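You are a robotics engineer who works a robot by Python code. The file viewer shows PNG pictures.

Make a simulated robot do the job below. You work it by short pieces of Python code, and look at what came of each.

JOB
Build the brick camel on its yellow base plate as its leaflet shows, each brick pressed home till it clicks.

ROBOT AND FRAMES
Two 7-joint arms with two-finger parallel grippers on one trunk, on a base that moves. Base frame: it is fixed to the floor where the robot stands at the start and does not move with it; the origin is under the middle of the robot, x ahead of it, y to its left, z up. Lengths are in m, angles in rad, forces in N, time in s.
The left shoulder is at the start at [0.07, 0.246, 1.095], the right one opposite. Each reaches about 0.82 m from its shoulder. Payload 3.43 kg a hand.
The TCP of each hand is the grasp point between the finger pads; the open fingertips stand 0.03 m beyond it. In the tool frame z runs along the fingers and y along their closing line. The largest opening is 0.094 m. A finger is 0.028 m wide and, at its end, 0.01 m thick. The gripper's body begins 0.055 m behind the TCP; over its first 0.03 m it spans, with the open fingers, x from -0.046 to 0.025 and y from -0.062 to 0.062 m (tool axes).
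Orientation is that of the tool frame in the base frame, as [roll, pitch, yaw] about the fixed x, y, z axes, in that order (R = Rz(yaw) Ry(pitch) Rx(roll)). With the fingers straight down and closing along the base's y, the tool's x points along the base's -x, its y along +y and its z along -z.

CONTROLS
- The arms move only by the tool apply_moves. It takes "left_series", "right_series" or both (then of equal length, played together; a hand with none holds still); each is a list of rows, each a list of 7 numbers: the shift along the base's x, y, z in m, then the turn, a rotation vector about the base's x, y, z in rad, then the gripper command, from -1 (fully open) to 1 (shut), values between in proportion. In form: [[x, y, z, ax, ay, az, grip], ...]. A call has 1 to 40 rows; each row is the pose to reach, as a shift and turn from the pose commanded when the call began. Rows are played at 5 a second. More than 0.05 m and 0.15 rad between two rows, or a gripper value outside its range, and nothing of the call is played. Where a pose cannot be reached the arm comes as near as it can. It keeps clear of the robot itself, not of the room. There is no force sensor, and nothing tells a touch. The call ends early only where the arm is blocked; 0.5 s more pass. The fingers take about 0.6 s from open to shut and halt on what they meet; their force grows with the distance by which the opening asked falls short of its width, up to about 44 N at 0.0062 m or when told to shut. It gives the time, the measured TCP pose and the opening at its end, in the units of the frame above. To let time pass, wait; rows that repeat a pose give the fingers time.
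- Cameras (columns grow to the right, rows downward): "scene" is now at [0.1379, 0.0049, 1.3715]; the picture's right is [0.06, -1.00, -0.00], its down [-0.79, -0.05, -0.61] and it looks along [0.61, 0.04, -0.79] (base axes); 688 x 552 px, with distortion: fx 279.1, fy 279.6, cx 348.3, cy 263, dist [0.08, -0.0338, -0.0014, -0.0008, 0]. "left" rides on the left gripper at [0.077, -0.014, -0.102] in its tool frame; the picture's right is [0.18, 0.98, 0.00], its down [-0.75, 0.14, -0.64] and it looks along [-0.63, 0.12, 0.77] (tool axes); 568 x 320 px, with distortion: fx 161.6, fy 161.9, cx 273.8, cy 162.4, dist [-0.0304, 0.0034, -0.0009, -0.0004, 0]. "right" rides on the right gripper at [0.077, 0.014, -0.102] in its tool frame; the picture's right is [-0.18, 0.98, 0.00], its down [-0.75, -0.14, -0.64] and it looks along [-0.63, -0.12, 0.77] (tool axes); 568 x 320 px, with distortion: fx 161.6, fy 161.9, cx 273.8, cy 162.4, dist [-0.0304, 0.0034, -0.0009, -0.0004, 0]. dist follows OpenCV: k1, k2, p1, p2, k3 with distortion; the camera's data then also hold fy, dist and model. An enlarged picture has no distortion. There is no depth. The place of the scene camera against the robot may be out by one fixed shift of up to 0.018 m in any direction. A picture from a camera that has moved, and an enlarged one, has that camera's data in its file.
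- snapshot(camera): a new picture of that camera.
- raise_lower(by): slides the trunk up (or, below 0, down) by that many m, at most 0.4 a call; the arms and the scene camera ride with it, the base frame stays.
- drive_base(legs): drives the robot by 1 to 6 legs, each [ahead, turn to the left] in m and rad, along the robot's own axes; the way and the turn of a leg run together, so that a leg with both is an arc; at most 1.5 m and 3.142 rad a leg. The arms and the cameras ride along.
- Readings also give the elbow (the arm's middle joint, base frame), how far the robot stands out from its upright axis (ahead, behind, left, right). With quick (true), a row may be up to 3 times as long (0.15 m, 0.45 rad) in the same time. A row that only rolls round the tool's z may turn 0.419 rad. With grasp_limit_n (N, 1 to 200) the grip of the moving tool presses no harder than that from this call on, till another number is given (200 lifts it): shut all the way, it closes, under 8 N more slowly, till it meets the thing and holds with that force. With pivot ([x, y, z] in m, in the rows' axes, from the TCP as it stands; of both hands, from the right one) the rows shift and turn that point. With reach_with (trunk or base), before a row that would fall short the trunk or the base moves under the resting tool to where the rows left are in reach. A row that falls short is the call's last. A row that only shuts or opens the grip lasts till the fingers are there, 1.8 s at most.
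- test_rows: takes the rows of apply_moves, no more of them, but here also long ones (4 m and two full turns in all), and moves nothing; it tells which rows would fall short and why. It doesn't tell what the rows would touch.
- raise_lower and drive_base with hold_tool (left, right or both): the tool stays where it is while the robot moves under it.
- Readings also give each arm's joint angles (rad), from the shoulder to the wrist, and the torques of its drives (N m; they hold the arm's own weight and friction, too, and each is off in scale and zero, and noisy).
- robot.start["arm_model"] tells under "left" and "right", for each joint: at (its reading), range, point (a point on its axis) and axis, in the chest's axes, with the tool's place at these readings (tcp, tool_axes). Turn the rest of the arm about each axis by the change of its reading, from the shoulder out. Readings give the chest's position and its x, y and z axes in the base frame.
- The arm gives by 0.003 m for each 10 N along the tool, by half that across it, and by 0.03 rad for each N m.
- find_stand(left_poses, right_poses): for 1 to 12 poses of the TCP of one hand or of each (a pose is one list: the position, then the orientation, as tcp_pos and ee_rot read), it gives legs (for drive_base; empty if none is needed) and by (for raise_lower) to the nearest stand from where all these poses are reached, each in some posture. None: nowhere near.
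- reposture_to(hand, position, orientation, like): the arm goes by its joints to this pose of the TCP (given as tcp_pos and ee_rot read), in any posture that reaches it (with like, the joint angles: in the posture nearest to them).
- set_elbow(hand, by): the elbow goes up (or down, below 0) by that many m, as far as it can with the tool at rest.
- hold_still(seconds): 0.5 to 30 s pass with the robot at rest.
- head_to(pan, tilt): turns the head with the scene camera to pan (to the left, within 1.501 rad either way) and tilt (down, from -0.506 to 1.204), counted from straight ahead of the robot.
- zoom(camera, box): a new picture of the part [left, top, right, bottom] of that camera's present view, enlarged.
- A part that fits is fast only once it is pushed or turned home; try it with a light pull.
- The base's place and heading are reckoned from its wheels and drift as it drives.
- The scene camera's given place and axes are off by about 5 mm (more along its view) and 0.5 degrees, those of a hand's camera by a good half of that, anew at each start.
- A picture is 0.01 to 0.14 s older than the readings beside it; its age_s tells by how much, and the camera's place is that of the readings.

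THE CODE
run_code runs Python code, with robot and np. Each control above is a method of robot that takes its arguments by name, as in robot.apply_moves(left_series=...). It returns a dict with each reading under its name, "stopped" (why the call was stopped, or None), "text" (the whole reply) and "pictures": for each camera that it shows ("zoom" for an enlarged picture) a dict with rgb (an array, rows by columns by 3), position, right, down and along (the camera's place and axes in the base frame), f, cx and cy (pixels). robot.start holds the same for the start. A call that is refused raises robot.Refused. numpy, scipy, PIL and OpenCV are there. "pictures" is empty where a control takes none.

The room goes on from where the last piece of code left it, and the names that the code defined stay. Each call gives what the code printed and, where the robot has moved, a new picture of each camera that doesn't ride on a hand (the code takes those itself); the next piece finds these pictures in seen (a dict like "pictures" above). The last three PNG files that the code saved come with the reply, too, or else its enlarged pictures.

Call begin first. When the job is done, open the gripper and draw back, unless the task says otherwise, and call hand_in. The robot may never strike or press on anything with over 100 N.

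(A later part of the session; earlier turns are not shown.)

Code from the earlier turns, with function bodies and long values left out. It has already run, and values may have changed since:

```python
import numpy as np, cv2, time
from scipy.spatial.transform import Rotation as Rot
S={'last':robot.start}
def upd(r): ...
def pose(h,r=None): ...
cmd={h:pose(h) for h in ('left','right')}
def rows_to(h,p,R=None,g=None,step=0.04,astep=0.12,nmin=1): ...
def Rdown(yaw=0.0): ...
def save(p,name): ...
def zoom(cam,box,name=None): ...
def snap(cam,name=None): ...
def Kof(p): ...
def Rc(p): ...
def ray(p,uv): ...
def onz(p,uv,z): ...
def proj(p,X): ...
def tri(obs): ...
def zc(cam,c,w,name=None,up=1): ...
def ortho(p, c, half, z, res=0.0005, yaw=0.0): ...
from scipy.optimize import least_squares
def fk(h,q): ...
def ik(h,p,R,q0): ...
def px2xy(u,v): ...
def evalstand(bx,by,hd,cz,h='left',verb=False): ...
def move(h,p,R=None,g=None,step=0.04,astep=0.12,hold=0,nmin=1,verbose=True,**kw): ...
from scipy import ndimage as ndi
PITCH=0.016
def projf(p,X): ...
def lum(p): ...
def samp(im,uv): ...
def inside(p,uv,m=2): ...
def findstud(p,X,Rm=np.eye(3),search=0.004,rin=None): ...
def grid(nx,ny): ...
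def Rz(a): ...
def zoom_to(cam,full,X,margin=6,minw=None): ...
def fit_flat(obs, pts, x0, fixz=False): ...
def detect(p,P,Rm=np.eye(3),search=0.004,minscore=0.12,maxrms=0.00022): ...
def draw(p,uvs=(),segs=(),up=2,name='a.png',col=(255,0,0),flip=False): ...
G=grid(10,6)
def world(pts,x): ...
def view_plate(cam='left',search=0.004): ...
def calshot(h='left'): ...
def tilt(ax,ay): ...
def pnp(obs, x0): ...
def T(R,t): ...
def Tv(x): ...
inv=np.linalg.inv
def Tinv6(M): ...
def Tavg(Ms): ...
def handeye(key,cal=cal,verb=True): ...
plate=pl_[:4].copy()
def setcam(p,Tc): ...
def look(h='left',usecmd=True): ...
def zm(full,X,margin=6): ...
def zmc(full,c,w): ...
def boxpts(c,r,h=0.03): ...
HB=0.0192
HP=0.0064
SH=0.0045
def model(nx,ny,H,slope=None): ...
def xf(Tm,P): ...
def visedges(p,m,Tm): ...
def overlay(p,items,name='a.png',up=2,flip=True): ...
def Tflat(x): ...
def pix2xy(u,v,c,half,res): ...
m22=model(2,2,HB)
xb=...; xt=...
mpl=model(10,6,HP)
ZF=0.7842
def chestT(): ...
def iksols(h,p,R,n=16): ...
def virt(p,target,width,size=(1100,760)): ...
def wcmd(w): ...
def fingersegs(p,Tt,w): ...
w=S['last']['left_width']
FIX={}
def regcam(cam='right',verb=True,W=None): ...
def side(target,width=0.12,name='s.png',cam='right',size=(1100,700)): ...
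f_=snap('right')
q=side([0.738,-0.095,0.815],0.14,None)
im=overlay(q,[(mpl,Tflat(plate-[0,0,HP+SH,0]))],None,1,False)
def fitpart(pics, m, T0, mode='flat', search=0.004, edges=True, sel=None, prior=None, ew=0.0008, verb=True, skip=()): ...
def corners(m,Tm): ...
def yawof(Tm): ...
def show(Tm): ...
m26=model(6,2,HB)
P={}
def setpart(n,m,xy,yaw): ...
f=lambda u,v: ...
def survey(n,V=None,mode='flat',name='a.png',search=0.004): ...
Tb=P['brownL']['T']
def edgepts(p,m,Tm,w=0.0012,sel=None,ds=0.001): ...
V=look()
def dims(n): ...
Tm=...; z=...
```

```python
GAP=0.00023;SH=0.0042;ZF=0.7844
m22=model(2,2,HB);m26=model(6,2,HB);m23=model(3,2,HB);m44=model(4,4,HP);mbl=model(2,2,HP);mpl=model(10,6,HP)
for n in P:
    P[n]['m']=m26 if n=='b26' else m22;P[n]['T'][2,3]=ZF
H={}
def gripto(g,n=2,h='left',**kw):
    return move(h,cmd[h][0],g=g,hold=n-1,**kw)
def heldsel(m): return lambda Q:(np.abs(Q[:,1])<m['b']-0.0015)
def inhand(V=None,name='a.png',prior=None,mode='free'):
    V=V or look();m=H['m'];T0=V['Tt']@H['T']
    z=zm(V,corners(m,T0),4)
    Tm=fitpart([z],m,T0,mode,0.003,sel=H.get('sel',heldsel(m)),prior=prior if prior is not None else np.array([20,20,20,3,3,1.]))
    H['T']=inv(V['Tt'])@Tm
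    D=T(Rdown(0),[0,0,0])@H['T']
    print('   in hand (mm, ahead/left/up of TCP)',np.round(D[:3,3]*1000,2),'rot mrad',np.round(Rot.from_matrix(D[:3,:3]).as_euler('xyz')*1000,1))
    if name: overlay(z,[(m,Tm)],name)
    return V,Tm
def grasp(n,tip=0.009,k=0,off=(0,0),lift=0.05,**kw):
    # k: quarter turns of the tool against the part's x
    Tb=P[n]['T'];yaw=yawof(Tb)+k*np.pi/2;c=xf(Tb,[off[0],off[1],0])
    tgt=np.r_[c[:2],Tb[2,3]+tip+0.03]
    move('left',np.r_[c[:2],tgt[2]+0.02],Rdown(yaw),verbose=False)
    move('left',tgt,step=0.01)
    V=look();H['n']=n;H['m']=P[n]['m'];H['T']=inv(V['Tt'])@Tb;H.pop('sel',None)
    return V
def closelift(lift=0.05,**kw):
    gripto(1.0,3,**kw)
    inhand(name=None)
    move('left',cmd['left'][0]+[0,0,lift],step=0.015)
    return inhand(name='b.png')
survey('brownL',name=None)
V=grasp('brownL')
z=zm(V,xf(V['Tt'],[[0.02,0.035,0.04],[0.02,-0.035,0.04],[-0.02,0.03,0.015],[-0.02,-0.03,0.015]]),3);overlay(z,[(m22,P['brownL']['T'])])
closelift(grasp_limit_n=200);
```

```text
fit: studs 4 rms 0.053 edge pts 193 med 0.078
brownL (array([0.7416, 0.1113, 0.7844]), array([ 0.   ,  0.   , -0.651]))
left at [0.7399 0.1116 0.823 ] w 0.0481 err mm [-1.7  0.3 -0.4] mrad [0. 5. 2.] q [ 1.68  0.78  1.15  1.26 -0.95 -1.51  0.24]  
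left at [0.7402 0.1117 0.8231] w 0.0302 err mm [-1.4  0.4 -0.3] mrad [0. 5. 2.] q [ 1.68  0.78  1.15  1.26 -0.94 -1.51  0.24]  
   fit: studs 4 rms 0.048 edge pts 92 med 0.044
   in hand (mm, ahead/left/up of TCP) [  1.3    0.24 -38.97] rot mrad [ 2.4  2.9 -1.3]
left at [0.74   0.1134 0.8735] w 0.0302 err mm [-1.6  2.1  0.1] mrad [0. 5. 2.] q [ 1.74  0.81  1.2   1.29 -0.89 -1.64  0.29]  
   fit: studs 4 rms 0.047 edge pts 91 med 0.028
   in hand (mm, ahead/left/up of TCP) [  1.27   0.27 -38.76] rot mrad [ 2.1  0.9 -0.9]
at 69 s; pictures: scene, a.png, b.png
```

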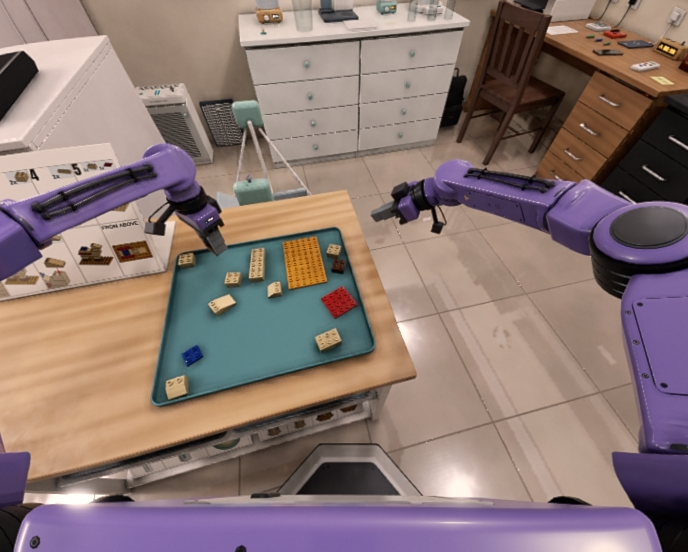

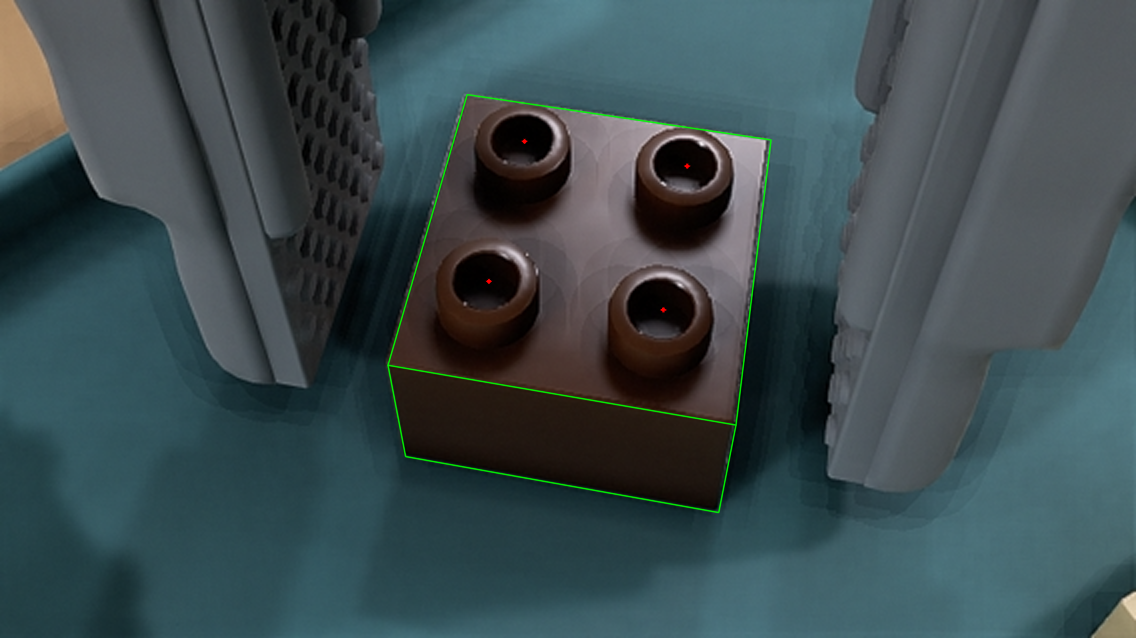

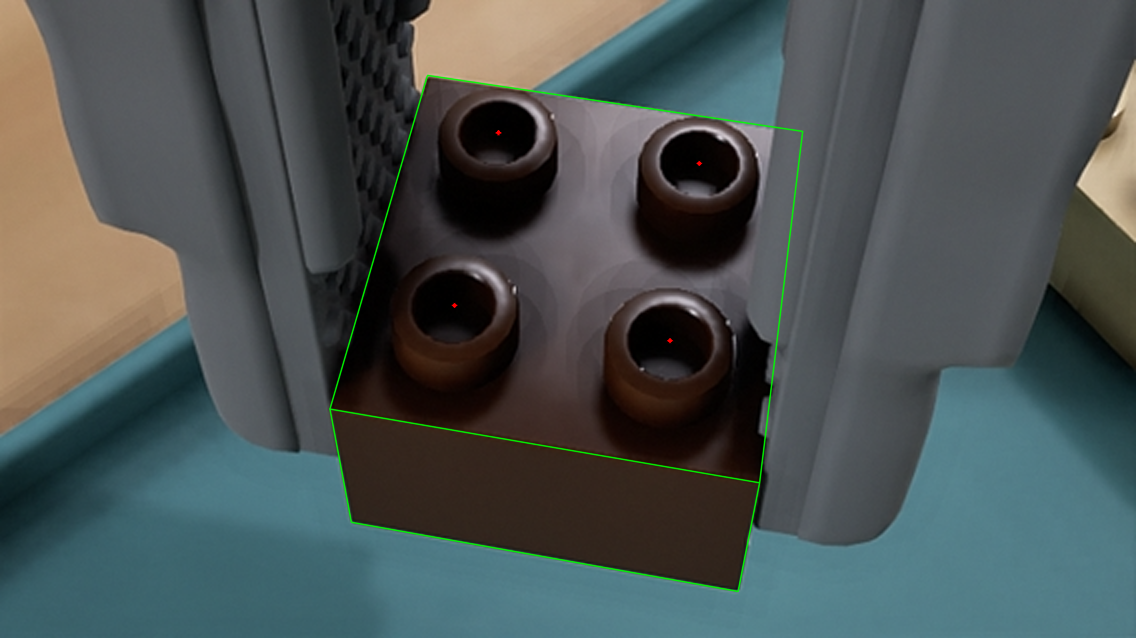

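```python
Tpl=Tflat(np.r_[plate[:2],ZF,plate[3]])   # plate part frame
BUILT=[]  # (name, model, T in plate frame)
def slot(colc,z,flip=False): return T(Rz(np.pi if flip else 0),[(colc-4.5)*PITCH,0,z])
def hitbox(o,X,Tm,lo,hi):
    Ti=inv(Tm);a=xf(Ti,o);d=xf(Ti,X)-a
    with np.errstate(divide='ignore',invalid='ignore'):
        t1=(np.array(lo)-a)/d;t2=(np.array(hi)-a)/d
    tn=np.minimum(t1,t2).max(-1);tf=np.maximum(t1,t2).min(-1)
    return (tn<tf)&(tn<0.995)&(tf>0)
def visible(V,X,Tp,held=True):
    X=np.asarray(X);ok=inside(V,projf(V,X),4)
    ring=np.array([[0,0,0],[1,0,0],[-1,0,0],[0,1,0],[0,-1,0]])*0.004
    Q=X[:,None,:]+ring;o=V['position'];boxes=[]
    for n,m,Tm in BUILT: boxes.append((Tp@Tm,[-m['a'],-m['b'],0],[m['a'],m['b'],m['H']+0.002]))
    Tt=V.get('Ttl',V.get('Tt'))
    if Tt is not None:
        w=S['last']['left_width']/2
        if held and 'm' in H: m=H['m'];boxes.append((Tt@H['T'],[-m['a'],-m['b'],0],[m['a'],m['b'],m['H']+SH]))
        for s in(-1,1):
            y=sorted([s*w,s*(w+0.012)]);boxes.append((Tt,[-0.015,y[0],-0.05],[0.015,y[1],0.031]))
            y=sorted([s*(w-0.002),s*(w+0.022)]);boxes.append((Tt,[-0.017,y[0],-0.05],[0.017,y[1],0.008]))
        boxes.append((Tt,[-0.046,-0.062,-0.09],[0.025,0.062,-0.052]))
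    for Tm,lo,hi in boxes: ok&=~hitbox(o,Q,Tm,lo,hi).any(1)
    return ok
def allstuds(withbuilt=True):
    return np.concatenate([mpl['studs']]+([xf(Tm,m['studs']) for n,m,Tm in BUILT] if withbuilt else []))
def platefix(V,held=True,withbuilt=False,search=0.004,verb=True,name=None):
    A=allstuds(withbuilt);vis=visible(V,xf(Tpl,A),Tpl,held)
    for n,m,Tm in BUILT:
        q=xf(inv(Tm),A);vis&=~((np.abs(q[:,0])<m['a'])&(np.abs(q[:,1])<m['b'])&(np.abs(q[:,2]-SH)<0.001))
    A=A[vis];W=xf(Tpl,A);uv=projf(V,W);order=np.argsort(uv[:,1]);ng=3 if len(A)>24 else 2
    obs=[]
    for grp in np.array_split(order,ng):
        z=zm(V,W[grp],9);ii,uv,rr=detect(z,W,search=search,minscore=0.3,maxrms=0.00012)
        if len(ii): obs.append((z,ii,uv))
    def f(x):
        M=Tpl@Tv(x);r=np.concatenate([((projf(p,xf(M,A[ii]))-uv)*(((W[ii]-p['position'])@p['along'])/p['f']*1000)[:,None]).ravel() for p,ii,uv in obs])
        return r
    s=least_squares(f,np.zeros(6),loss='soft_l1',f_scale=0.2,x_scale=1e-3)
    s=least_squares(f,s.x,loss='cauchy',f_scale=0.06,x_scale=1e-3)
    if verb: print('   plate: studs',len(set(np.concatenate([o[1] for o in obs]))),'of',len(A),'med %.3f'%np.median(np.abs(s.fun)),'outl',int((np.abs(s.fun)>0.3).sum()),'off mm/mrad',np.round(s.x*1000,1))
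    return Tpl@Tv(s.x)
def relerr(tgt,name=None,**kw):
    V=look();V,Tb=inhand(V,name=name);Tp=platefix(V,**kw)
    E=inv(Tp@tgt)@Tb;e=np.r_[E[:3,3],Rot.from_matrix(E[:3,:3]).as_rotvec()]
    print('   brick vs slot: mm',np.round(e[:3]*1000,2),'mrad',np.round(e[3:]*1000,1))
    H['V']=V;H['Tp']=Tp;H['Tb']=Tb
    return e
def toolfor(tgt,dz): 
    M=Tpl@tgt@T(np.eye(3),[0,0,dz])@inv(H['T']);return M[:3,3],Rot.from_matrix(M[:3,:3])
def correct(tgt,dz,gain=1.0,**kw):
    # move so that the held part stands dz over its slot, from the last relerr
    want=H['Tp']@tgt@T(np.eye(3),[0,0,dz]);D=inv(H['V']['Tt'])@want@inv(H['T'])
    M=T(cmd['left'][1],cmd['left'][0])@Tv(Tinv6(D)*gain)
    return move('left',M[:3,3],Rot.from_matrix(M[:3,:3]),**kw)
tg=slot(5.5,HP);H['tg']=tg
move('left',*toolfor(tg,0.05))
move('left',*toolfor(tg,0.012),step=0.015)
relerr(tg);correct(tg,0.008);relerr(tg);correct(tg,0.007);relerr(tg)
q=side(xf(Tpl@tg,[0,0,0.015]),0.10,None)
overlay(q,[(m22,Tpl@inv(H['Tp'])@H['Tb']),(m22,Tpl@tg,(255,0,255))],'s.png',1,False)
z=zm(H['V'],xf(Tpl@tg,[[-0.04,0.04,0],[-0.04,-0.04,0],[0.02,0.03,0.04],[0.02,-0.03,0.04]]),2);overlay(z,[(m22,H['Tb']),(mpl,H['Tp'])]);
```

```text
left at [ 0.7501 -0.0922  0.8822] w 0.0302 err mm [-2.1  0.1  2.6] mrad [-1. -4. -6.] q [ 1.81  0.33  1.07  1.17 -0.74 -1.52  1.41]  
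left at [ 0.7507 -0.0926  0.843 ] w 0.0302 err mm [-1.5 -0.3  1.4] mrad [-0. -1.  4.] q [ 1.74  0.31  1.06  1.14 -0.79 -1.46  1.39]  
   fit: studs 4 rms 0.080 edge pts 88 med 0.044
   in hand (mm, ahead/left/up of TCP) [ 1.400e+00  3.000e-02 -3.896e+01] rot mrad [-4.7 -4.1 -4.3]
   plate: studs 32 of 32 med 0.011 outl 0 off mm/mrad [ 0.2 -0.4 -0.8 -0.9  2.7 -1.6]
   brick vs slot: mm [-0.67  0.22 13.29] mrad [-6.4 -9.2  0.4]
left at [ 0.7498 -0.0912  0.8362] w 0.0302 err mm [-3.5  1.3 -0.1] mrad [-4. -5.  3.] q [ 1.73  0.3   1.06  1.12 -0.79 -1.46  1.38]  
   fit: studs 4 rms 0.084 edge pts 90 med 0.047
   in hand (mm, ahead/left/up of TCP) [  1.31   0.13 -38.82] rot mrad [-3.6 -3.3 -3.4]
   plate: studs 34 of 34 med 0.015 outl 0 off mm/mrad [ 0.   0.3 -0.5  0.3  1.5 -1. ]
   brick vs slot: mm [-0.71  0.38  7.65] mrad [-2.9  0.2  0.7]
left at [ 0.7531 -0.0928  0.8358] w 0.0302 err mm [-1.   0.   0.2] mrad [-1. -3.  4.] q [ 1.73  0.3   1.05  1.11 -0.78 -1.47  1.38]  
   fit: studs 4 rms 0.077 edge pts 91 med 0.042
   in hand (mm, ahead/left/up of TCP) [  1.29   0.11 -38.76] rot mrad [-4.  -4.  -3.6]
   plate: studs 32 of 32 med 0.017 outl 0 off mm/mrad [ 0.4 -0.2 -0.7  0.5  2.4 -1.8]
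   brick vs slot: mm [0.35 0.35 7.11] mrad [ 2.3 -1.5  0.6]
at 74 s; pictures: scene, s.png, a.png
```

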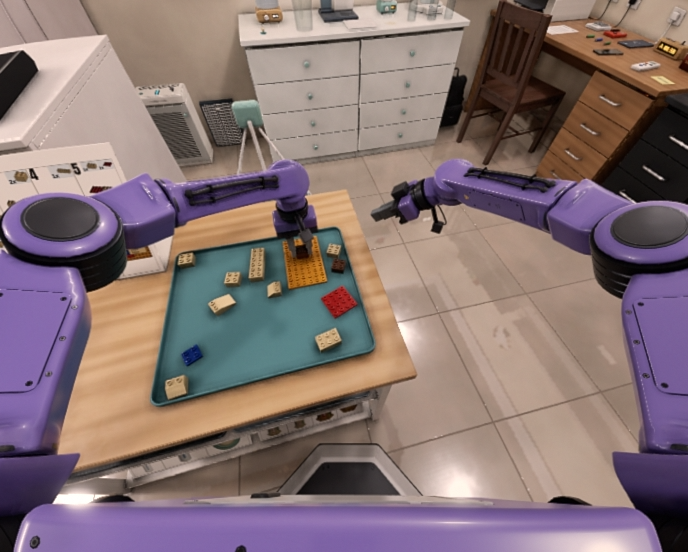

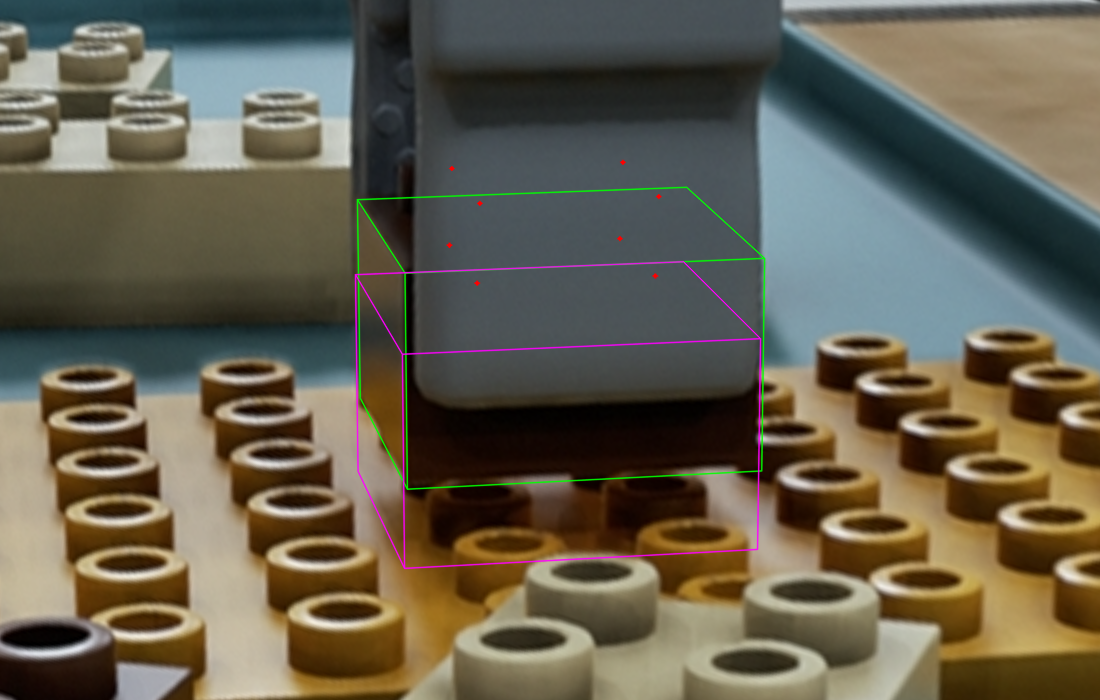

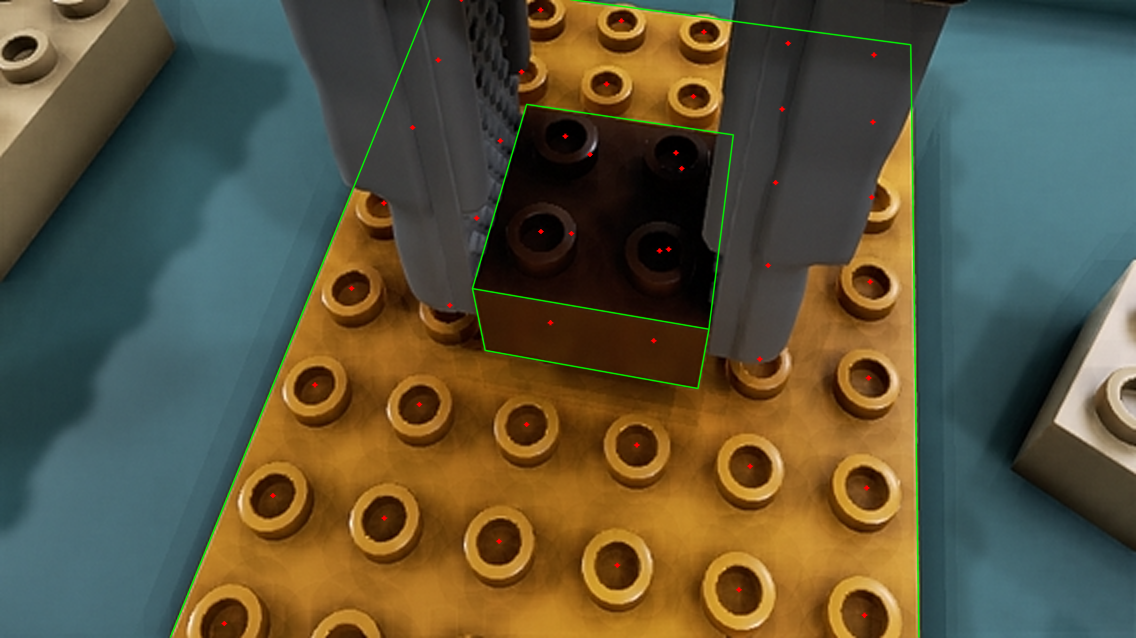

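```python
np.set_printoptions(suppress=True,linewidth=160)
def jac(h='left'):
    q=np.array(S['last'][h+'_joint angles']);p0,R0,_=fk(h,q);J=np.zeros((6,7))
    for i in range(7):
        dq=q.copy();dq[i]+=1e-5;p,R,_=fk(h,dq);J[:3,i]=(p-p0)/1e-5;J[3:,i]=Rot.from_matrix(R@R0.T).as_rotvec()/1e-5
    return J
def tq(h='left'): return np.array(S['last'][h+'_joint torques'])
def fz(t0):
    J=jac();d=tq()-t0;return np.round(np.linalg.lstsq(J[:3,:4].T,d[:4],rcond=None)[0],1)
def down(d,**kw): return move('left',cmd['left'][0]-[0,0,d],verbose=False,**kw)
def state(tg):
    V=look(usecmd=False);m=H['m'];T0=V['Tt']@H['T'];z=zm(V,corners(m,T0),5)
    Tb=fitpart([z],m,T0,'free',0.004,sel=H.get('sel',heldsel(m)),prior=np.array([20,20,20,3,3,1.]),verb=False);H['T']=inv(V['Tt'])@Tb
    Tp=platefix(V,verb=False);E=inv(Tp@tg)@Tb;e=Tinv6(E);D=T(Rdown(0),[0,0,0])@H['T']
    Tt=Tpl@inv(Tp)@V['Tt'];give=(Tt[:3,3]-cmd['left'][0])*1000
    H['V']=V;H['Tp']=Tp;H['Tb']=Tb;H['z']=z;H['give']=give
    print('cmdz %.4f'%cmd['left'][0][2],'| slot mm',np.round(e[:3]*1000,2),'mrad',np.round(e[3:]*1000,0),'| hand',np.round(D[:3,3]*1000,1),np.round(Rot.from_matrix(D[:3,:3]).as_rotvec()*1000),'| give',np.round(give,1),'| F',fz(H['t0']),'| pl',np.round(Tinv6(inv(Tpl)@Tp)[[0,1,5]]*1000,1))
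    return e
correct(tg,0.0055,gain=0.8,verbose=False);H['t0']=tq();e=state(tg)
for i in range(4):
    down(0.0015);e=state(tg)
q=side(xf(Tpl@tg,[0,0,0.015]),0.10,None)
overlay(q,[(m22,Tpl@tg,(255,0,255))],'s.png',1,False);
```

```text
cmdz 0.8343 | slot mm [ 0.45 -0.61  5.68] mrad [ 7. -2.  1.] | hand [  1.3   0.1 -38.9] [-2. -3. -3.] | give [-1.  0.  1.] | F [0. 0. 0.] | pl [-0.1  0.5 -0.4]
cmdz 0.8328 | slot mm [0.47 0.   3.34] mrad [ 8. -2.  3.] | hand [  1.4   0.2 -39. ] [-1. -4. -3.] | give [-1.2  0.6  0.3] | F [-0.8  0.6  0.4] | pl [-0.7 -0.3 -1. ]
cmdz 0.8313 | slot mm [ 0.53 -0.05  3.02] mrad [ 6. -3.  1.] | hand [  1.4   0.1 -39. ] [-3. -4. -4.] | give [-1.2  0.6  1.5] | F [-0.  -0.1 -1.7] | pl [-0.7 -0.3 -1. ]
cmdz 0.8298 | slot mm [ 0.56 -0.05  2.76] mrad [ 5. -4.  0.] | hand [  1.5   0.1 -39.1] [-4. -5. -4.] | give [-1.2  0.6  2.8] | F [-4.7  3.3 -0.5] | pl [-0.4 -0.6 -1.3]
cmdz 0.8283 | slot mm [ 0.58 -0.02  2.43] mrad [ 3. -1. -1.] | hand [  1.5   0.1 -39.1] [-3. -5. -4.] | give [-1.1  0.7  4. ] | F [-3.6  1.8 -6.1] | pl [ 0.8 -0.8 -0.5]
at 76 s; pictures: scene, s.png
```

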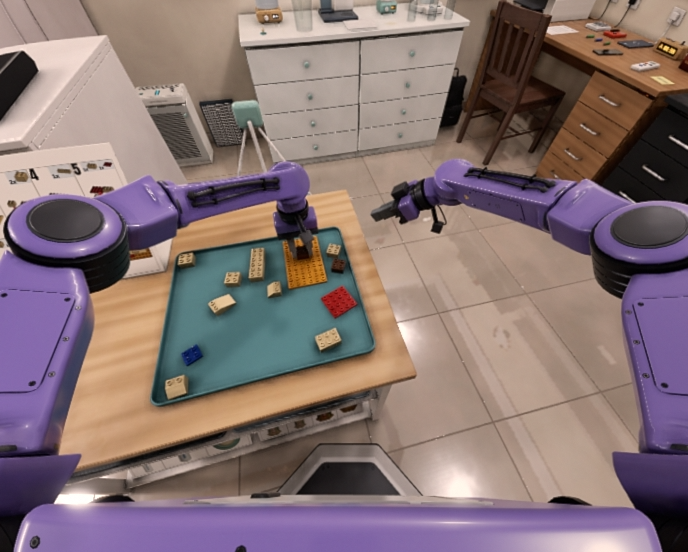

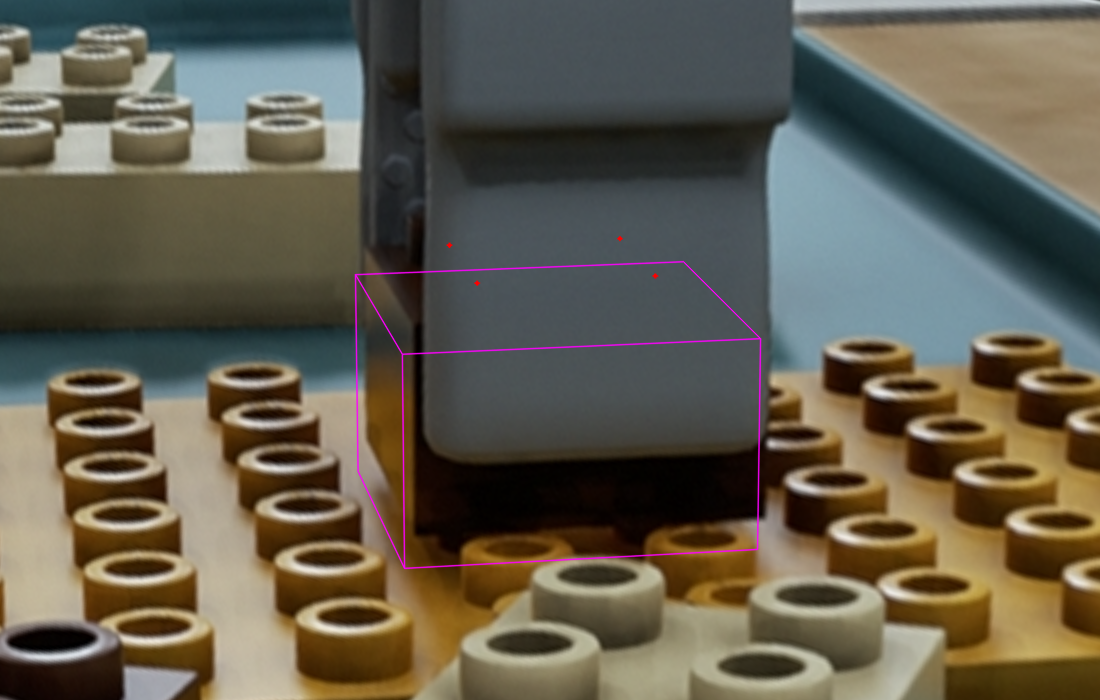

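```python
for i in range(5):
    down(0.0015);e=state(tg)
    if e[2]<0.0005: break
q=side(xf(Tpl@tg,[0,0,0.015]),0.10,None)
overlay(q,[(m22,Tpl@tg,(255,0,255))],'s.png',1,False);
```

```text
cmdz 0.8268 | slot mm [ 0.61 -0.02  2.2 ] mrad [5. 0. 0.] | hand [  1.5   0.1 -39.1] [-3. -6. -4.] | give [-1.   0.7  5.3] | F [-1.5  0.5 -8.1] | pl [ 0.8 -0.8 -1.6]
cmdz 0.8253 | slot mm [0.58 0.   2.21] mrad [8. 2. 2.] | hand [  1.5   0.2 -39.1] [-0. -4. -2.] | give [-1.   0.7  6.8] | F [-0.5  0.9 -9.2] | pl [ 0.8 -0.8 -1.2]
cmdz 0.8238 | slot mm [ 0.47 -0.03  2.16] mrad [ 5.  3. -0.] | hand [  1.4   0.1 -39. ] [-2. -3. -4.] | give [-1.   0.7  8.1] | F [ -1.2   2.  -10.2] | pl [ 0.8 -0.8 -1.4]
cmdz 0.8223 | slot mm [ 0.37 -0.07 -0.24] mrad [5. 0. 1.] | hand [  1.3   0.1 -38.8] [-2. -3. -3.] | give [-1.2  0.6  7.1] | F [-7.6  2.5 -7.5] | pl [-0.4  0.4 -1.2]
at 78 s; pictures: scene, s.png
```

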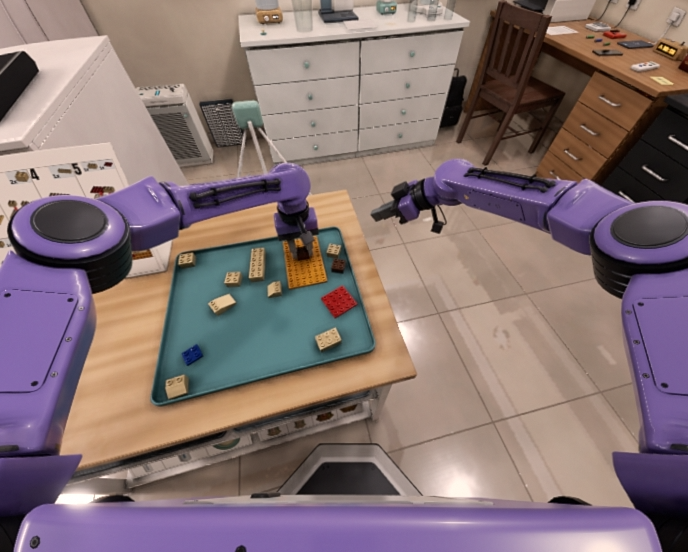

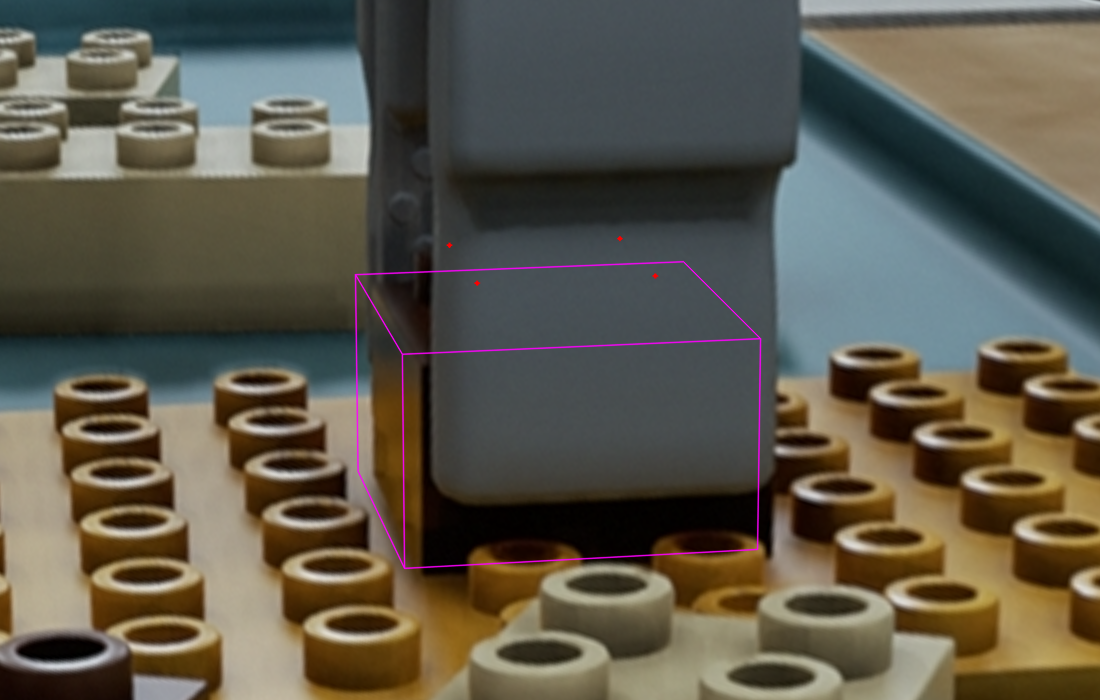

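```python
down(0.0015);e=state(tg)
def unload(keep=0.001):
    move('left',cmd['left'][0]+[0,0,H['give'][2]/1000-keep],verbose=False,step=0.003)
def release(w=0.046,up=0.035):
    gripto(wcmd(w),3,verbose=False)
    move('left',cmd['left'][0]+[0,0,up],step=0.012,verbose=False)
def checkbuilt(names=None,name='a.png',V=None):
    global Tpl,plate
    V=V or look();Tp=platefix(V,held=False);items=[]
    for n,m,Tm in BUILT:
        if names and n not in names: continue
        z=zm(V,corners(m,Tp@Tm),6)
        Tb=fitpart([z],m,Tp@Tm,'free',0.003,prior=np.array([5,5,5,3,3,1.]));e=Tinv6(inv(Tp@Tm)@Tb)
        print(n,'vs slot mm',np.round(e[:3]*1000,2),'mrad',np.round(e[3:]*1000,0))
    if name: overlay(z,[(m,Tp@Tm)],name)
    return V,Tp
unload();e=state(tg)
release();BUILT.append((H['n'],H['m'],tg));H.pop('m')
checkbuilt()
q=side(xf(Tpl@tg,[0,0,0.015]),0.10,None)
overlay(q,[(m22,Tpl@tg,(255,0,255))],'s.png',1,False);
```

```text
cmdz 0.8208 | slot mm [ 0.38 -0.04 -0.27] mrad [ 6. -2.  1.] | hand [  1.3   0.1 -38.9] [-1. -3. -3.] | give [-1.2  0.6  8.6] | F [ -0.7  -0.6 -13.3] | pl [-0.4  0.4 -1.7]
cmdz 0.8284 | slot mm [ 0.39 -0.01 -0.28] mrad [4. 1. 2.] | hand [  1.3   0.1 -38.8] [-1. -3. -2.] | give [-1.1  0.8  1. ] | F [-6.6  4.4  2.3] | pl [ 0.9  1.3 -3. ]
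   plate: studs 40 of 41 med 0.009 outl 0 off mm/mrad [ 0.5  0.  -0.1  0.2  2.  -3.6]
   fit: studs 4 rms 0.057 edge pts 193 med 0.054
brownL vs slot mm [ 0.31  0.12 -0.37] mrad [8. 0. 1.]
at 82 s; pictures: scene, a.png, s.png
```

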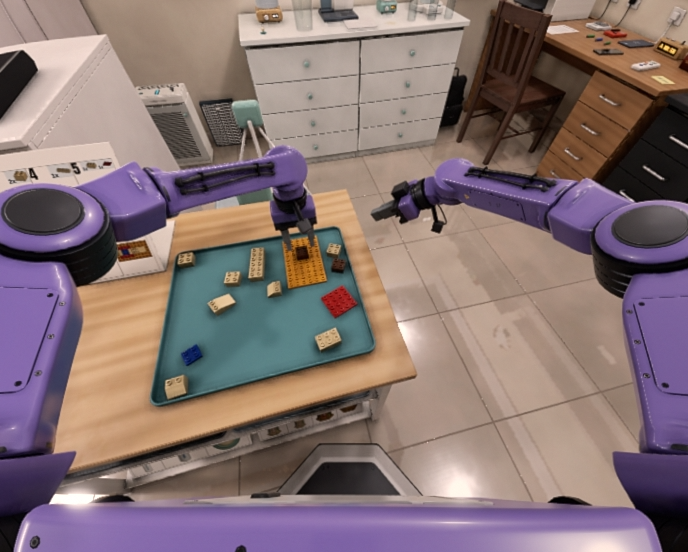

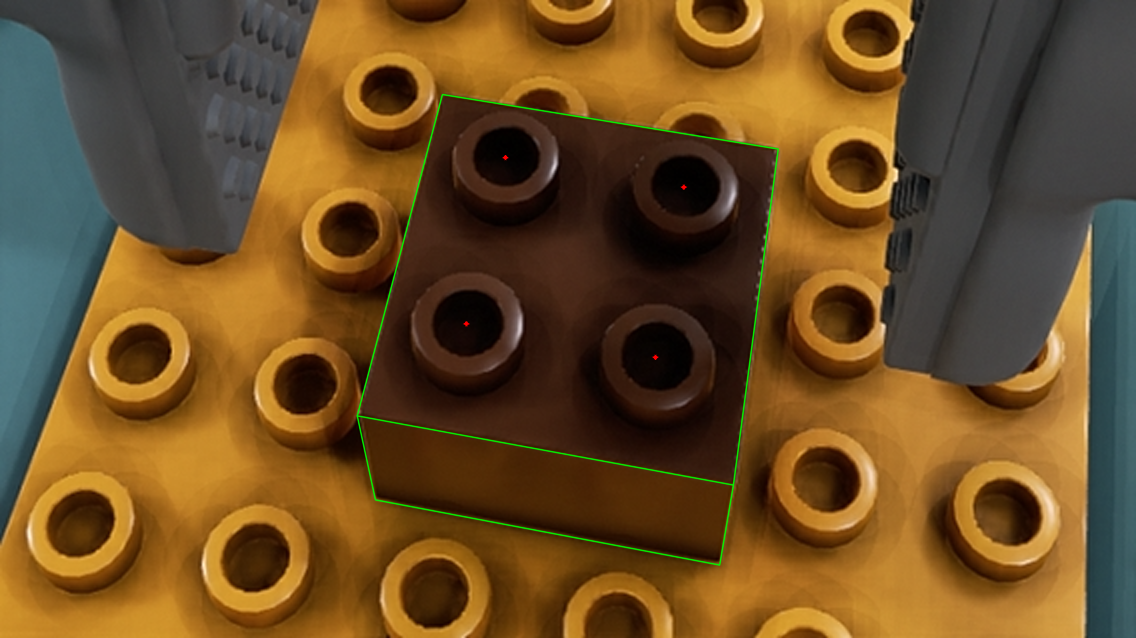

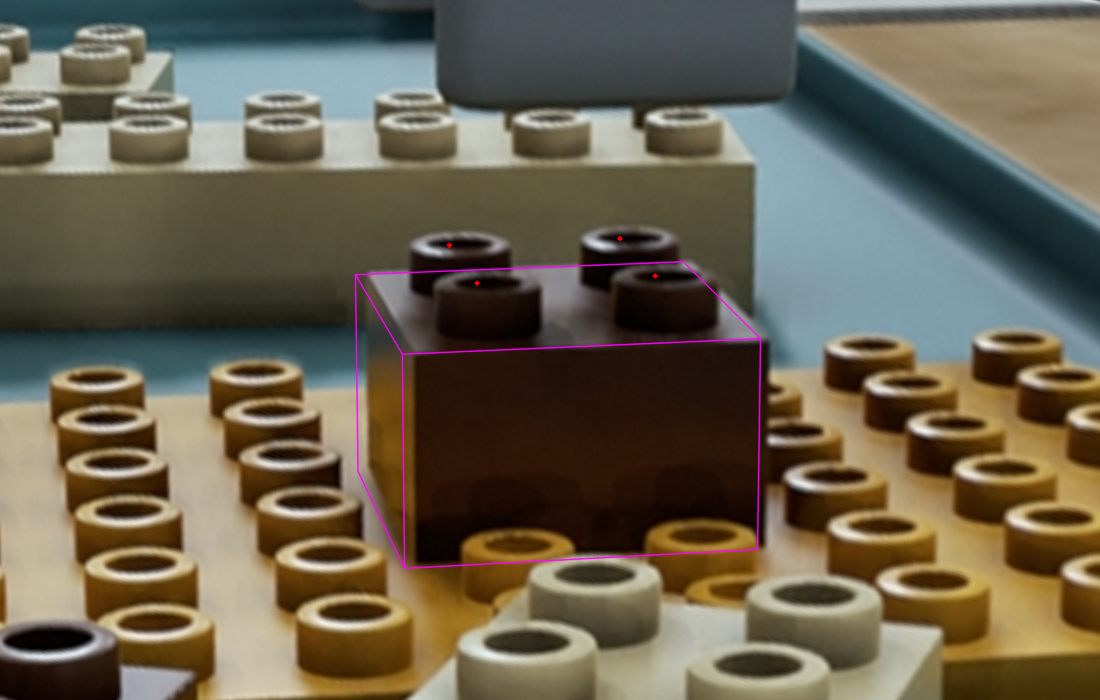

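```python
def updplate(Tp,g=0.7):
    global Tpl,plate
    d=Tinv6(inv(Tpl)@Tp)*g;Tpl=Tpl@Tv([d[0],d[1],0,0,0,d[5]]);plate=np.r_[Tpl[:2,3],plate[2],yawof(Tpl)]
V=look();updplate(platefix(V,held=False))
move('left',cmd['left'][0]+[0,0,0.04],verbose=False)
move('left',[0.775,-0.19,0.90],Rdown(0.226))
V1=look();survey('tanR',V1,name=None);survey('brownR',V1,name=None)
z1=zm(V1,boxpts((0.745,-0.19),0.06),2)
o1=ortho(z1,(0.745,-0.19),(0.07,0.05),0.796,0.0002,0.226)
move('left',[0.76,-0.10,0.90],Rdown(0.226))
V2=look();z2=zm(V2,boxpts((0.745,-0.19),0.06),2)
o2=ortho(z2,(0.745,-0.19),(0.07,0.05),0.796,0.0002,0.226)
save(np.hstack([o1,o2]),'a.png');print(V1['position'],V2['position'])
```

```text
plate: studs 40 of 41 med 0.010 outl 0 off mm/mrad [ 0.5  0.  -0.1  0.2  2.  -3.6]
left at [ 0.7751 -0.1904  0.8987] w 0.0463 err mm [ 0.1 -0.4 -1.3] mrad [3. 3. 3.] q [ 1.72 -0.06  1.11  0.66 -0.59 -1.7   1.41]  
   fit: studs 4 rms 0.039 edge pts 243 med 0.021
tanR (array([ 0.7659, -0.1752,  0.7844]), array([ 0.    ,  0.    , -0.2526]))
   fit: studs 4 rms 0.031 edge pts 193 med 0.132
brownR (array([ 0.7144, -0.1884,  0.7844]), array([ 0.    ,  0.    , -0.2057]))
left at [ 0.7583 -0.1005  0.899 ] w 0.0463 err mm [-1.7 -0.5 -1. ] mrad [ 1. -2.  2.] q [ 1.83  0.28  1.07  1.1  -0.68 -1.58  1.4 ]  
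[ 0.7053498  -0.21873458  1.00146392] [ 0.68838349 -0.12814205  1.00120992]
at 85 s; pictures: scene, a.png
```

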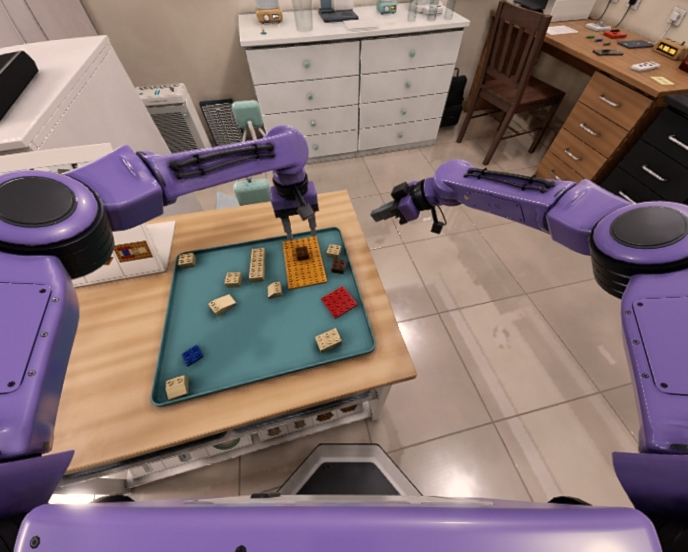

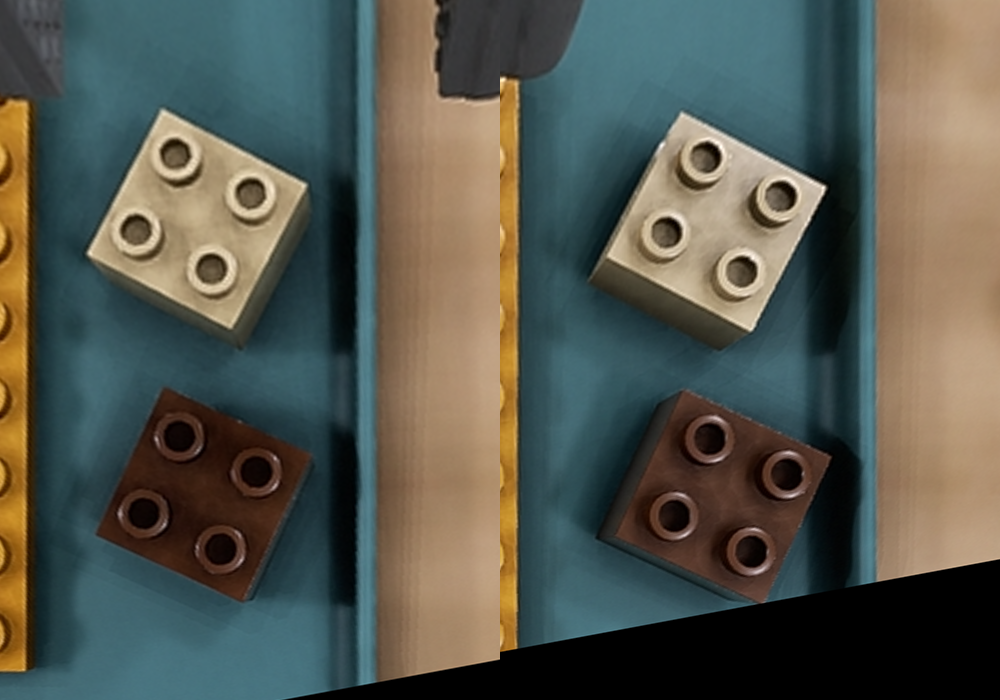

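```python
def gpose(n,k,off,z):
    Tb=P[n]['T'];c=xf(Tb,[off[0],off[1],0]);return T(Rdown(yawof(Tb)+k*np.pi/2),np.r_[c[:2],z])
def Tcmd(): return T(cmd['left'][1],cmd['left'][0])
def moveT(M,**kw): return move('left',M[:3,3],Rot.from_matrix(M[:3,:3]),**kw)
def fingerview(V,n,name='a.png',ext=0.035):
    w=S['last']['left_width']/2+0.015
    z=zm(V,np.r_[xf(V['Tt'],[[0.02,w,0.035],[0.02,-w,0.035],[-0.02,w,0.02],[-0.02,-w,0.02]]),corners(P[n]['m'],P[n]['T'])],5);overlay(z,[(P[n]['m'],P[n]['T'])],name)
def hover(n,k=0,off=(0,0),w=0.046,tipz=0.029,iters=2,name='a.png'):
    zt=ZF+tipz+0.03;M=gpose(n,k,off,zt)
    hi=M.copy();hi[2,3]=max(zt+0.03,0.88)
    moveT(hi,g=wcmd(w),verbose=False);survey(n,name=None)
    moveT(gpose(n,k,off,zt),step=0.02,verbose=False)
    for i in range(iters):
        V=look();survey(n,V,name=None);D=inv(V['Tt'])@gpose(n,k,off,zt);d=Tinv6(D);print('   hover err (tool) mm/mrad',np.round(d*1000,1))
        if i==iters-1 or (np.abs(d[:2]).max()<0.0004 and np.abs(d[3:]).max()<0.004): break
        moveT(Tcmd()@Tv(d*0.9),verbose=False)
    H['gp']=(n,k,off,zt)
    if name: fingerview(V,n,name)
    return V
def descend(tip=0.009,name='a.png'):
    n,k,off,zt=H['gp'];dz=zt-(ZF+tip+0.03)
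    move('left',cmd['left'][0]-[0,0,dz],step=0.007,verbose=False)
    V=look();survey(n,V,name=None);print('   at grip err (tool) mm/mrad',np.round(Tinv6(inv(V['Tt'])@gpose(n,k,off,zt-dz))*1000,1))
    H['n']=n;H['m']=P[n]['m'];H['T']=inv(V['Tt'])@P[n]['T'];H.pop('sel',None)
    if k%2: H['sel']=lambda Q,m=H['m']:(np.abs(Q[:,0])<m['a']-0.0015)
    if name: fingerview(V,n,name)
    return V
P['brownR']['T']=P['brownR']['T']@T(Rz(-np.pi/2),[0,0,0])
move('left',[0.73,-0.15,0.90],Rdown(-0.8),verbose=False)
V=hover('brownR',0,(-0.0015,0),w=0.0365,iters=3);print(S['last']['left_width'],S['last']['left_joint angles'])
q=side([0.735,-0.185,0.81],0.13,'s.png')
```

```text
fit: studs 4 rms 0.048 edge pts 193 med 0.075
brownR (array([ 0.7148, -0.1887,  0.7844]), array([ 0.    ,  0.    , -1.7774]))
   fit: studs 4 rms 0.052 edge pts 193 med 0.106
brownR (array([ 0.7143, -0.189 ,  0.7844]), array([ 0.    ,  0.    , -1.7746]))
   hover err (tool) mm/mrad [-0.7 -0.3  0.3 -1.5 -0.5 -5.3]
   fit: studs 4 rms 0.041 edge pts 193 med 0.077
brownR (array([ 0.7142, -0.1894,  0.7844]), array([ 0.    ,  0.    , -1.7751]))
   hover err (tool) mm/mrad [-0.7  0.3  0.1 -0.9 -0.5  2.1]
   fit: studs 4 rms 0.074 edge pts 190 med 0.236
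brownR (array([ 0.7138, -0.1886,  0.7844]), array([ 0.    ,  0.    , -1.7786]))
   hover err (tool) mm/mrad [ 0.9 -0.  -0.3 -1.1 -0.4  6.3]
0.0363 [1.562, 0.197, 1.389, 1.152, -0.993, -1.682, -0.297]
at 92 s; pictures: scene, a.png, s.png
```

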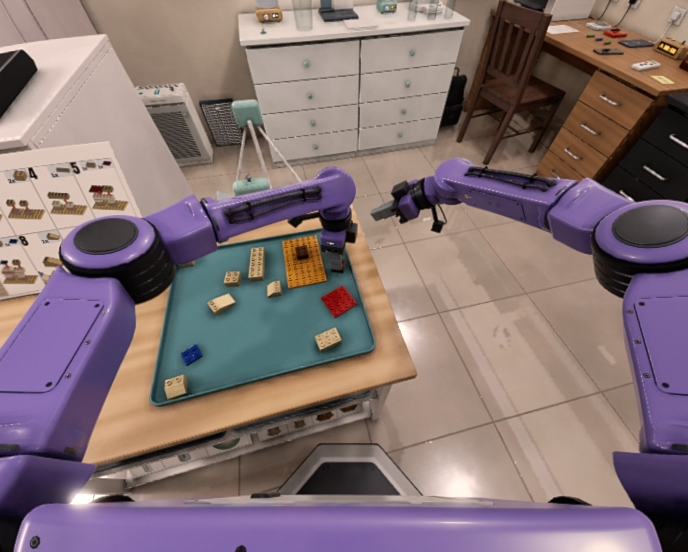

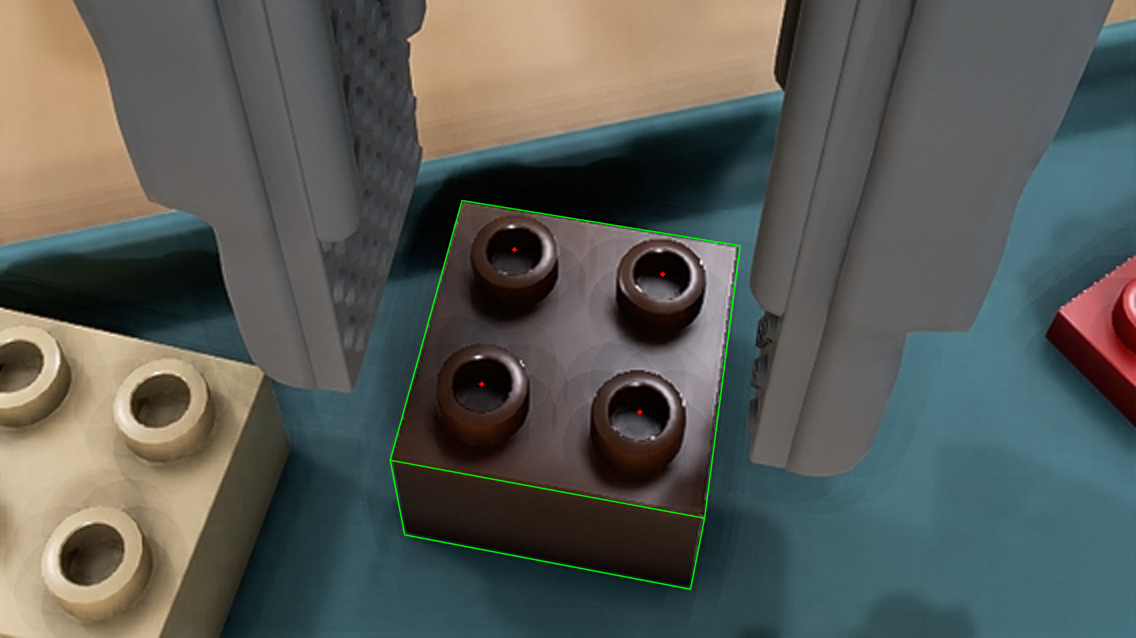

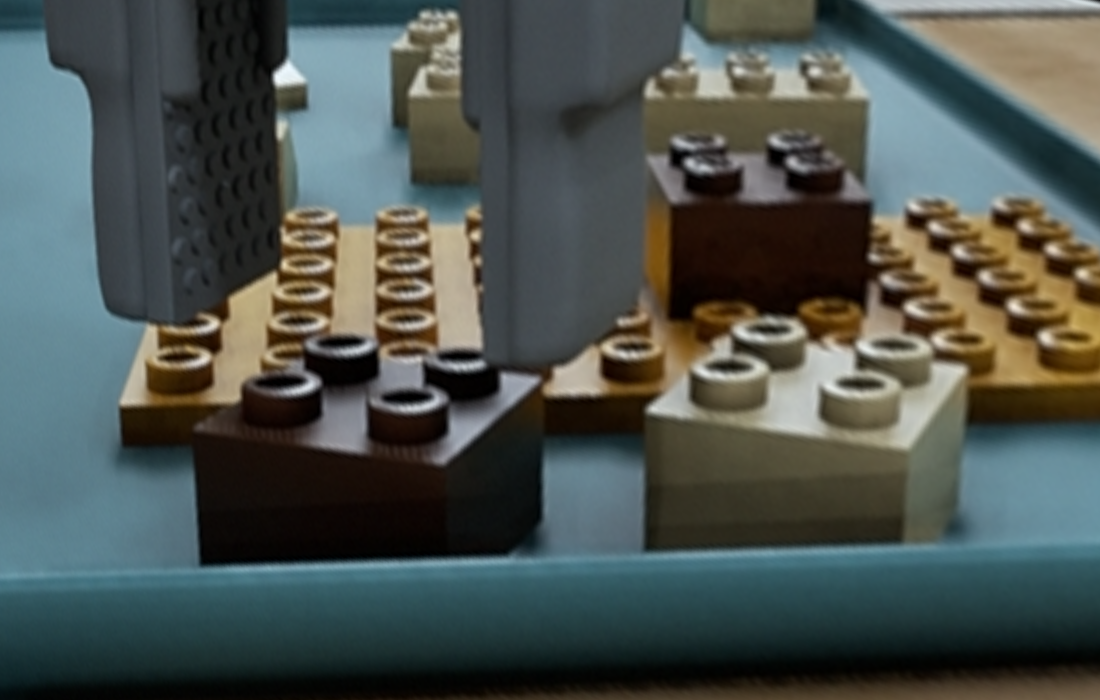

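```python
V=descend(0.0095);survey('tanR',V,name=None)
q=side([0.735,-0.185,0.81],0.13,'s.png')
```

```text
fit: studs 4 rms 0.055 edge pts 193 med 0.059
brownR (array([ 0.7143, -0.1893,  0.7844]), array([ 0.    ,  0.    , -1.7765]))
   at grip err (tool) mm/mrad [ 0.1  0.1  0.1 -1.8 -0.5  3.7]
   fit: studs 4 rms 0.069 edge pts 224 med 0.042
tanR (array([ 0.7658, -0.1761,  0.7844]), array([ 0.    ,  0.    , -0.2548]))
at 93 s; pictures: scene, a.png, s.png
```

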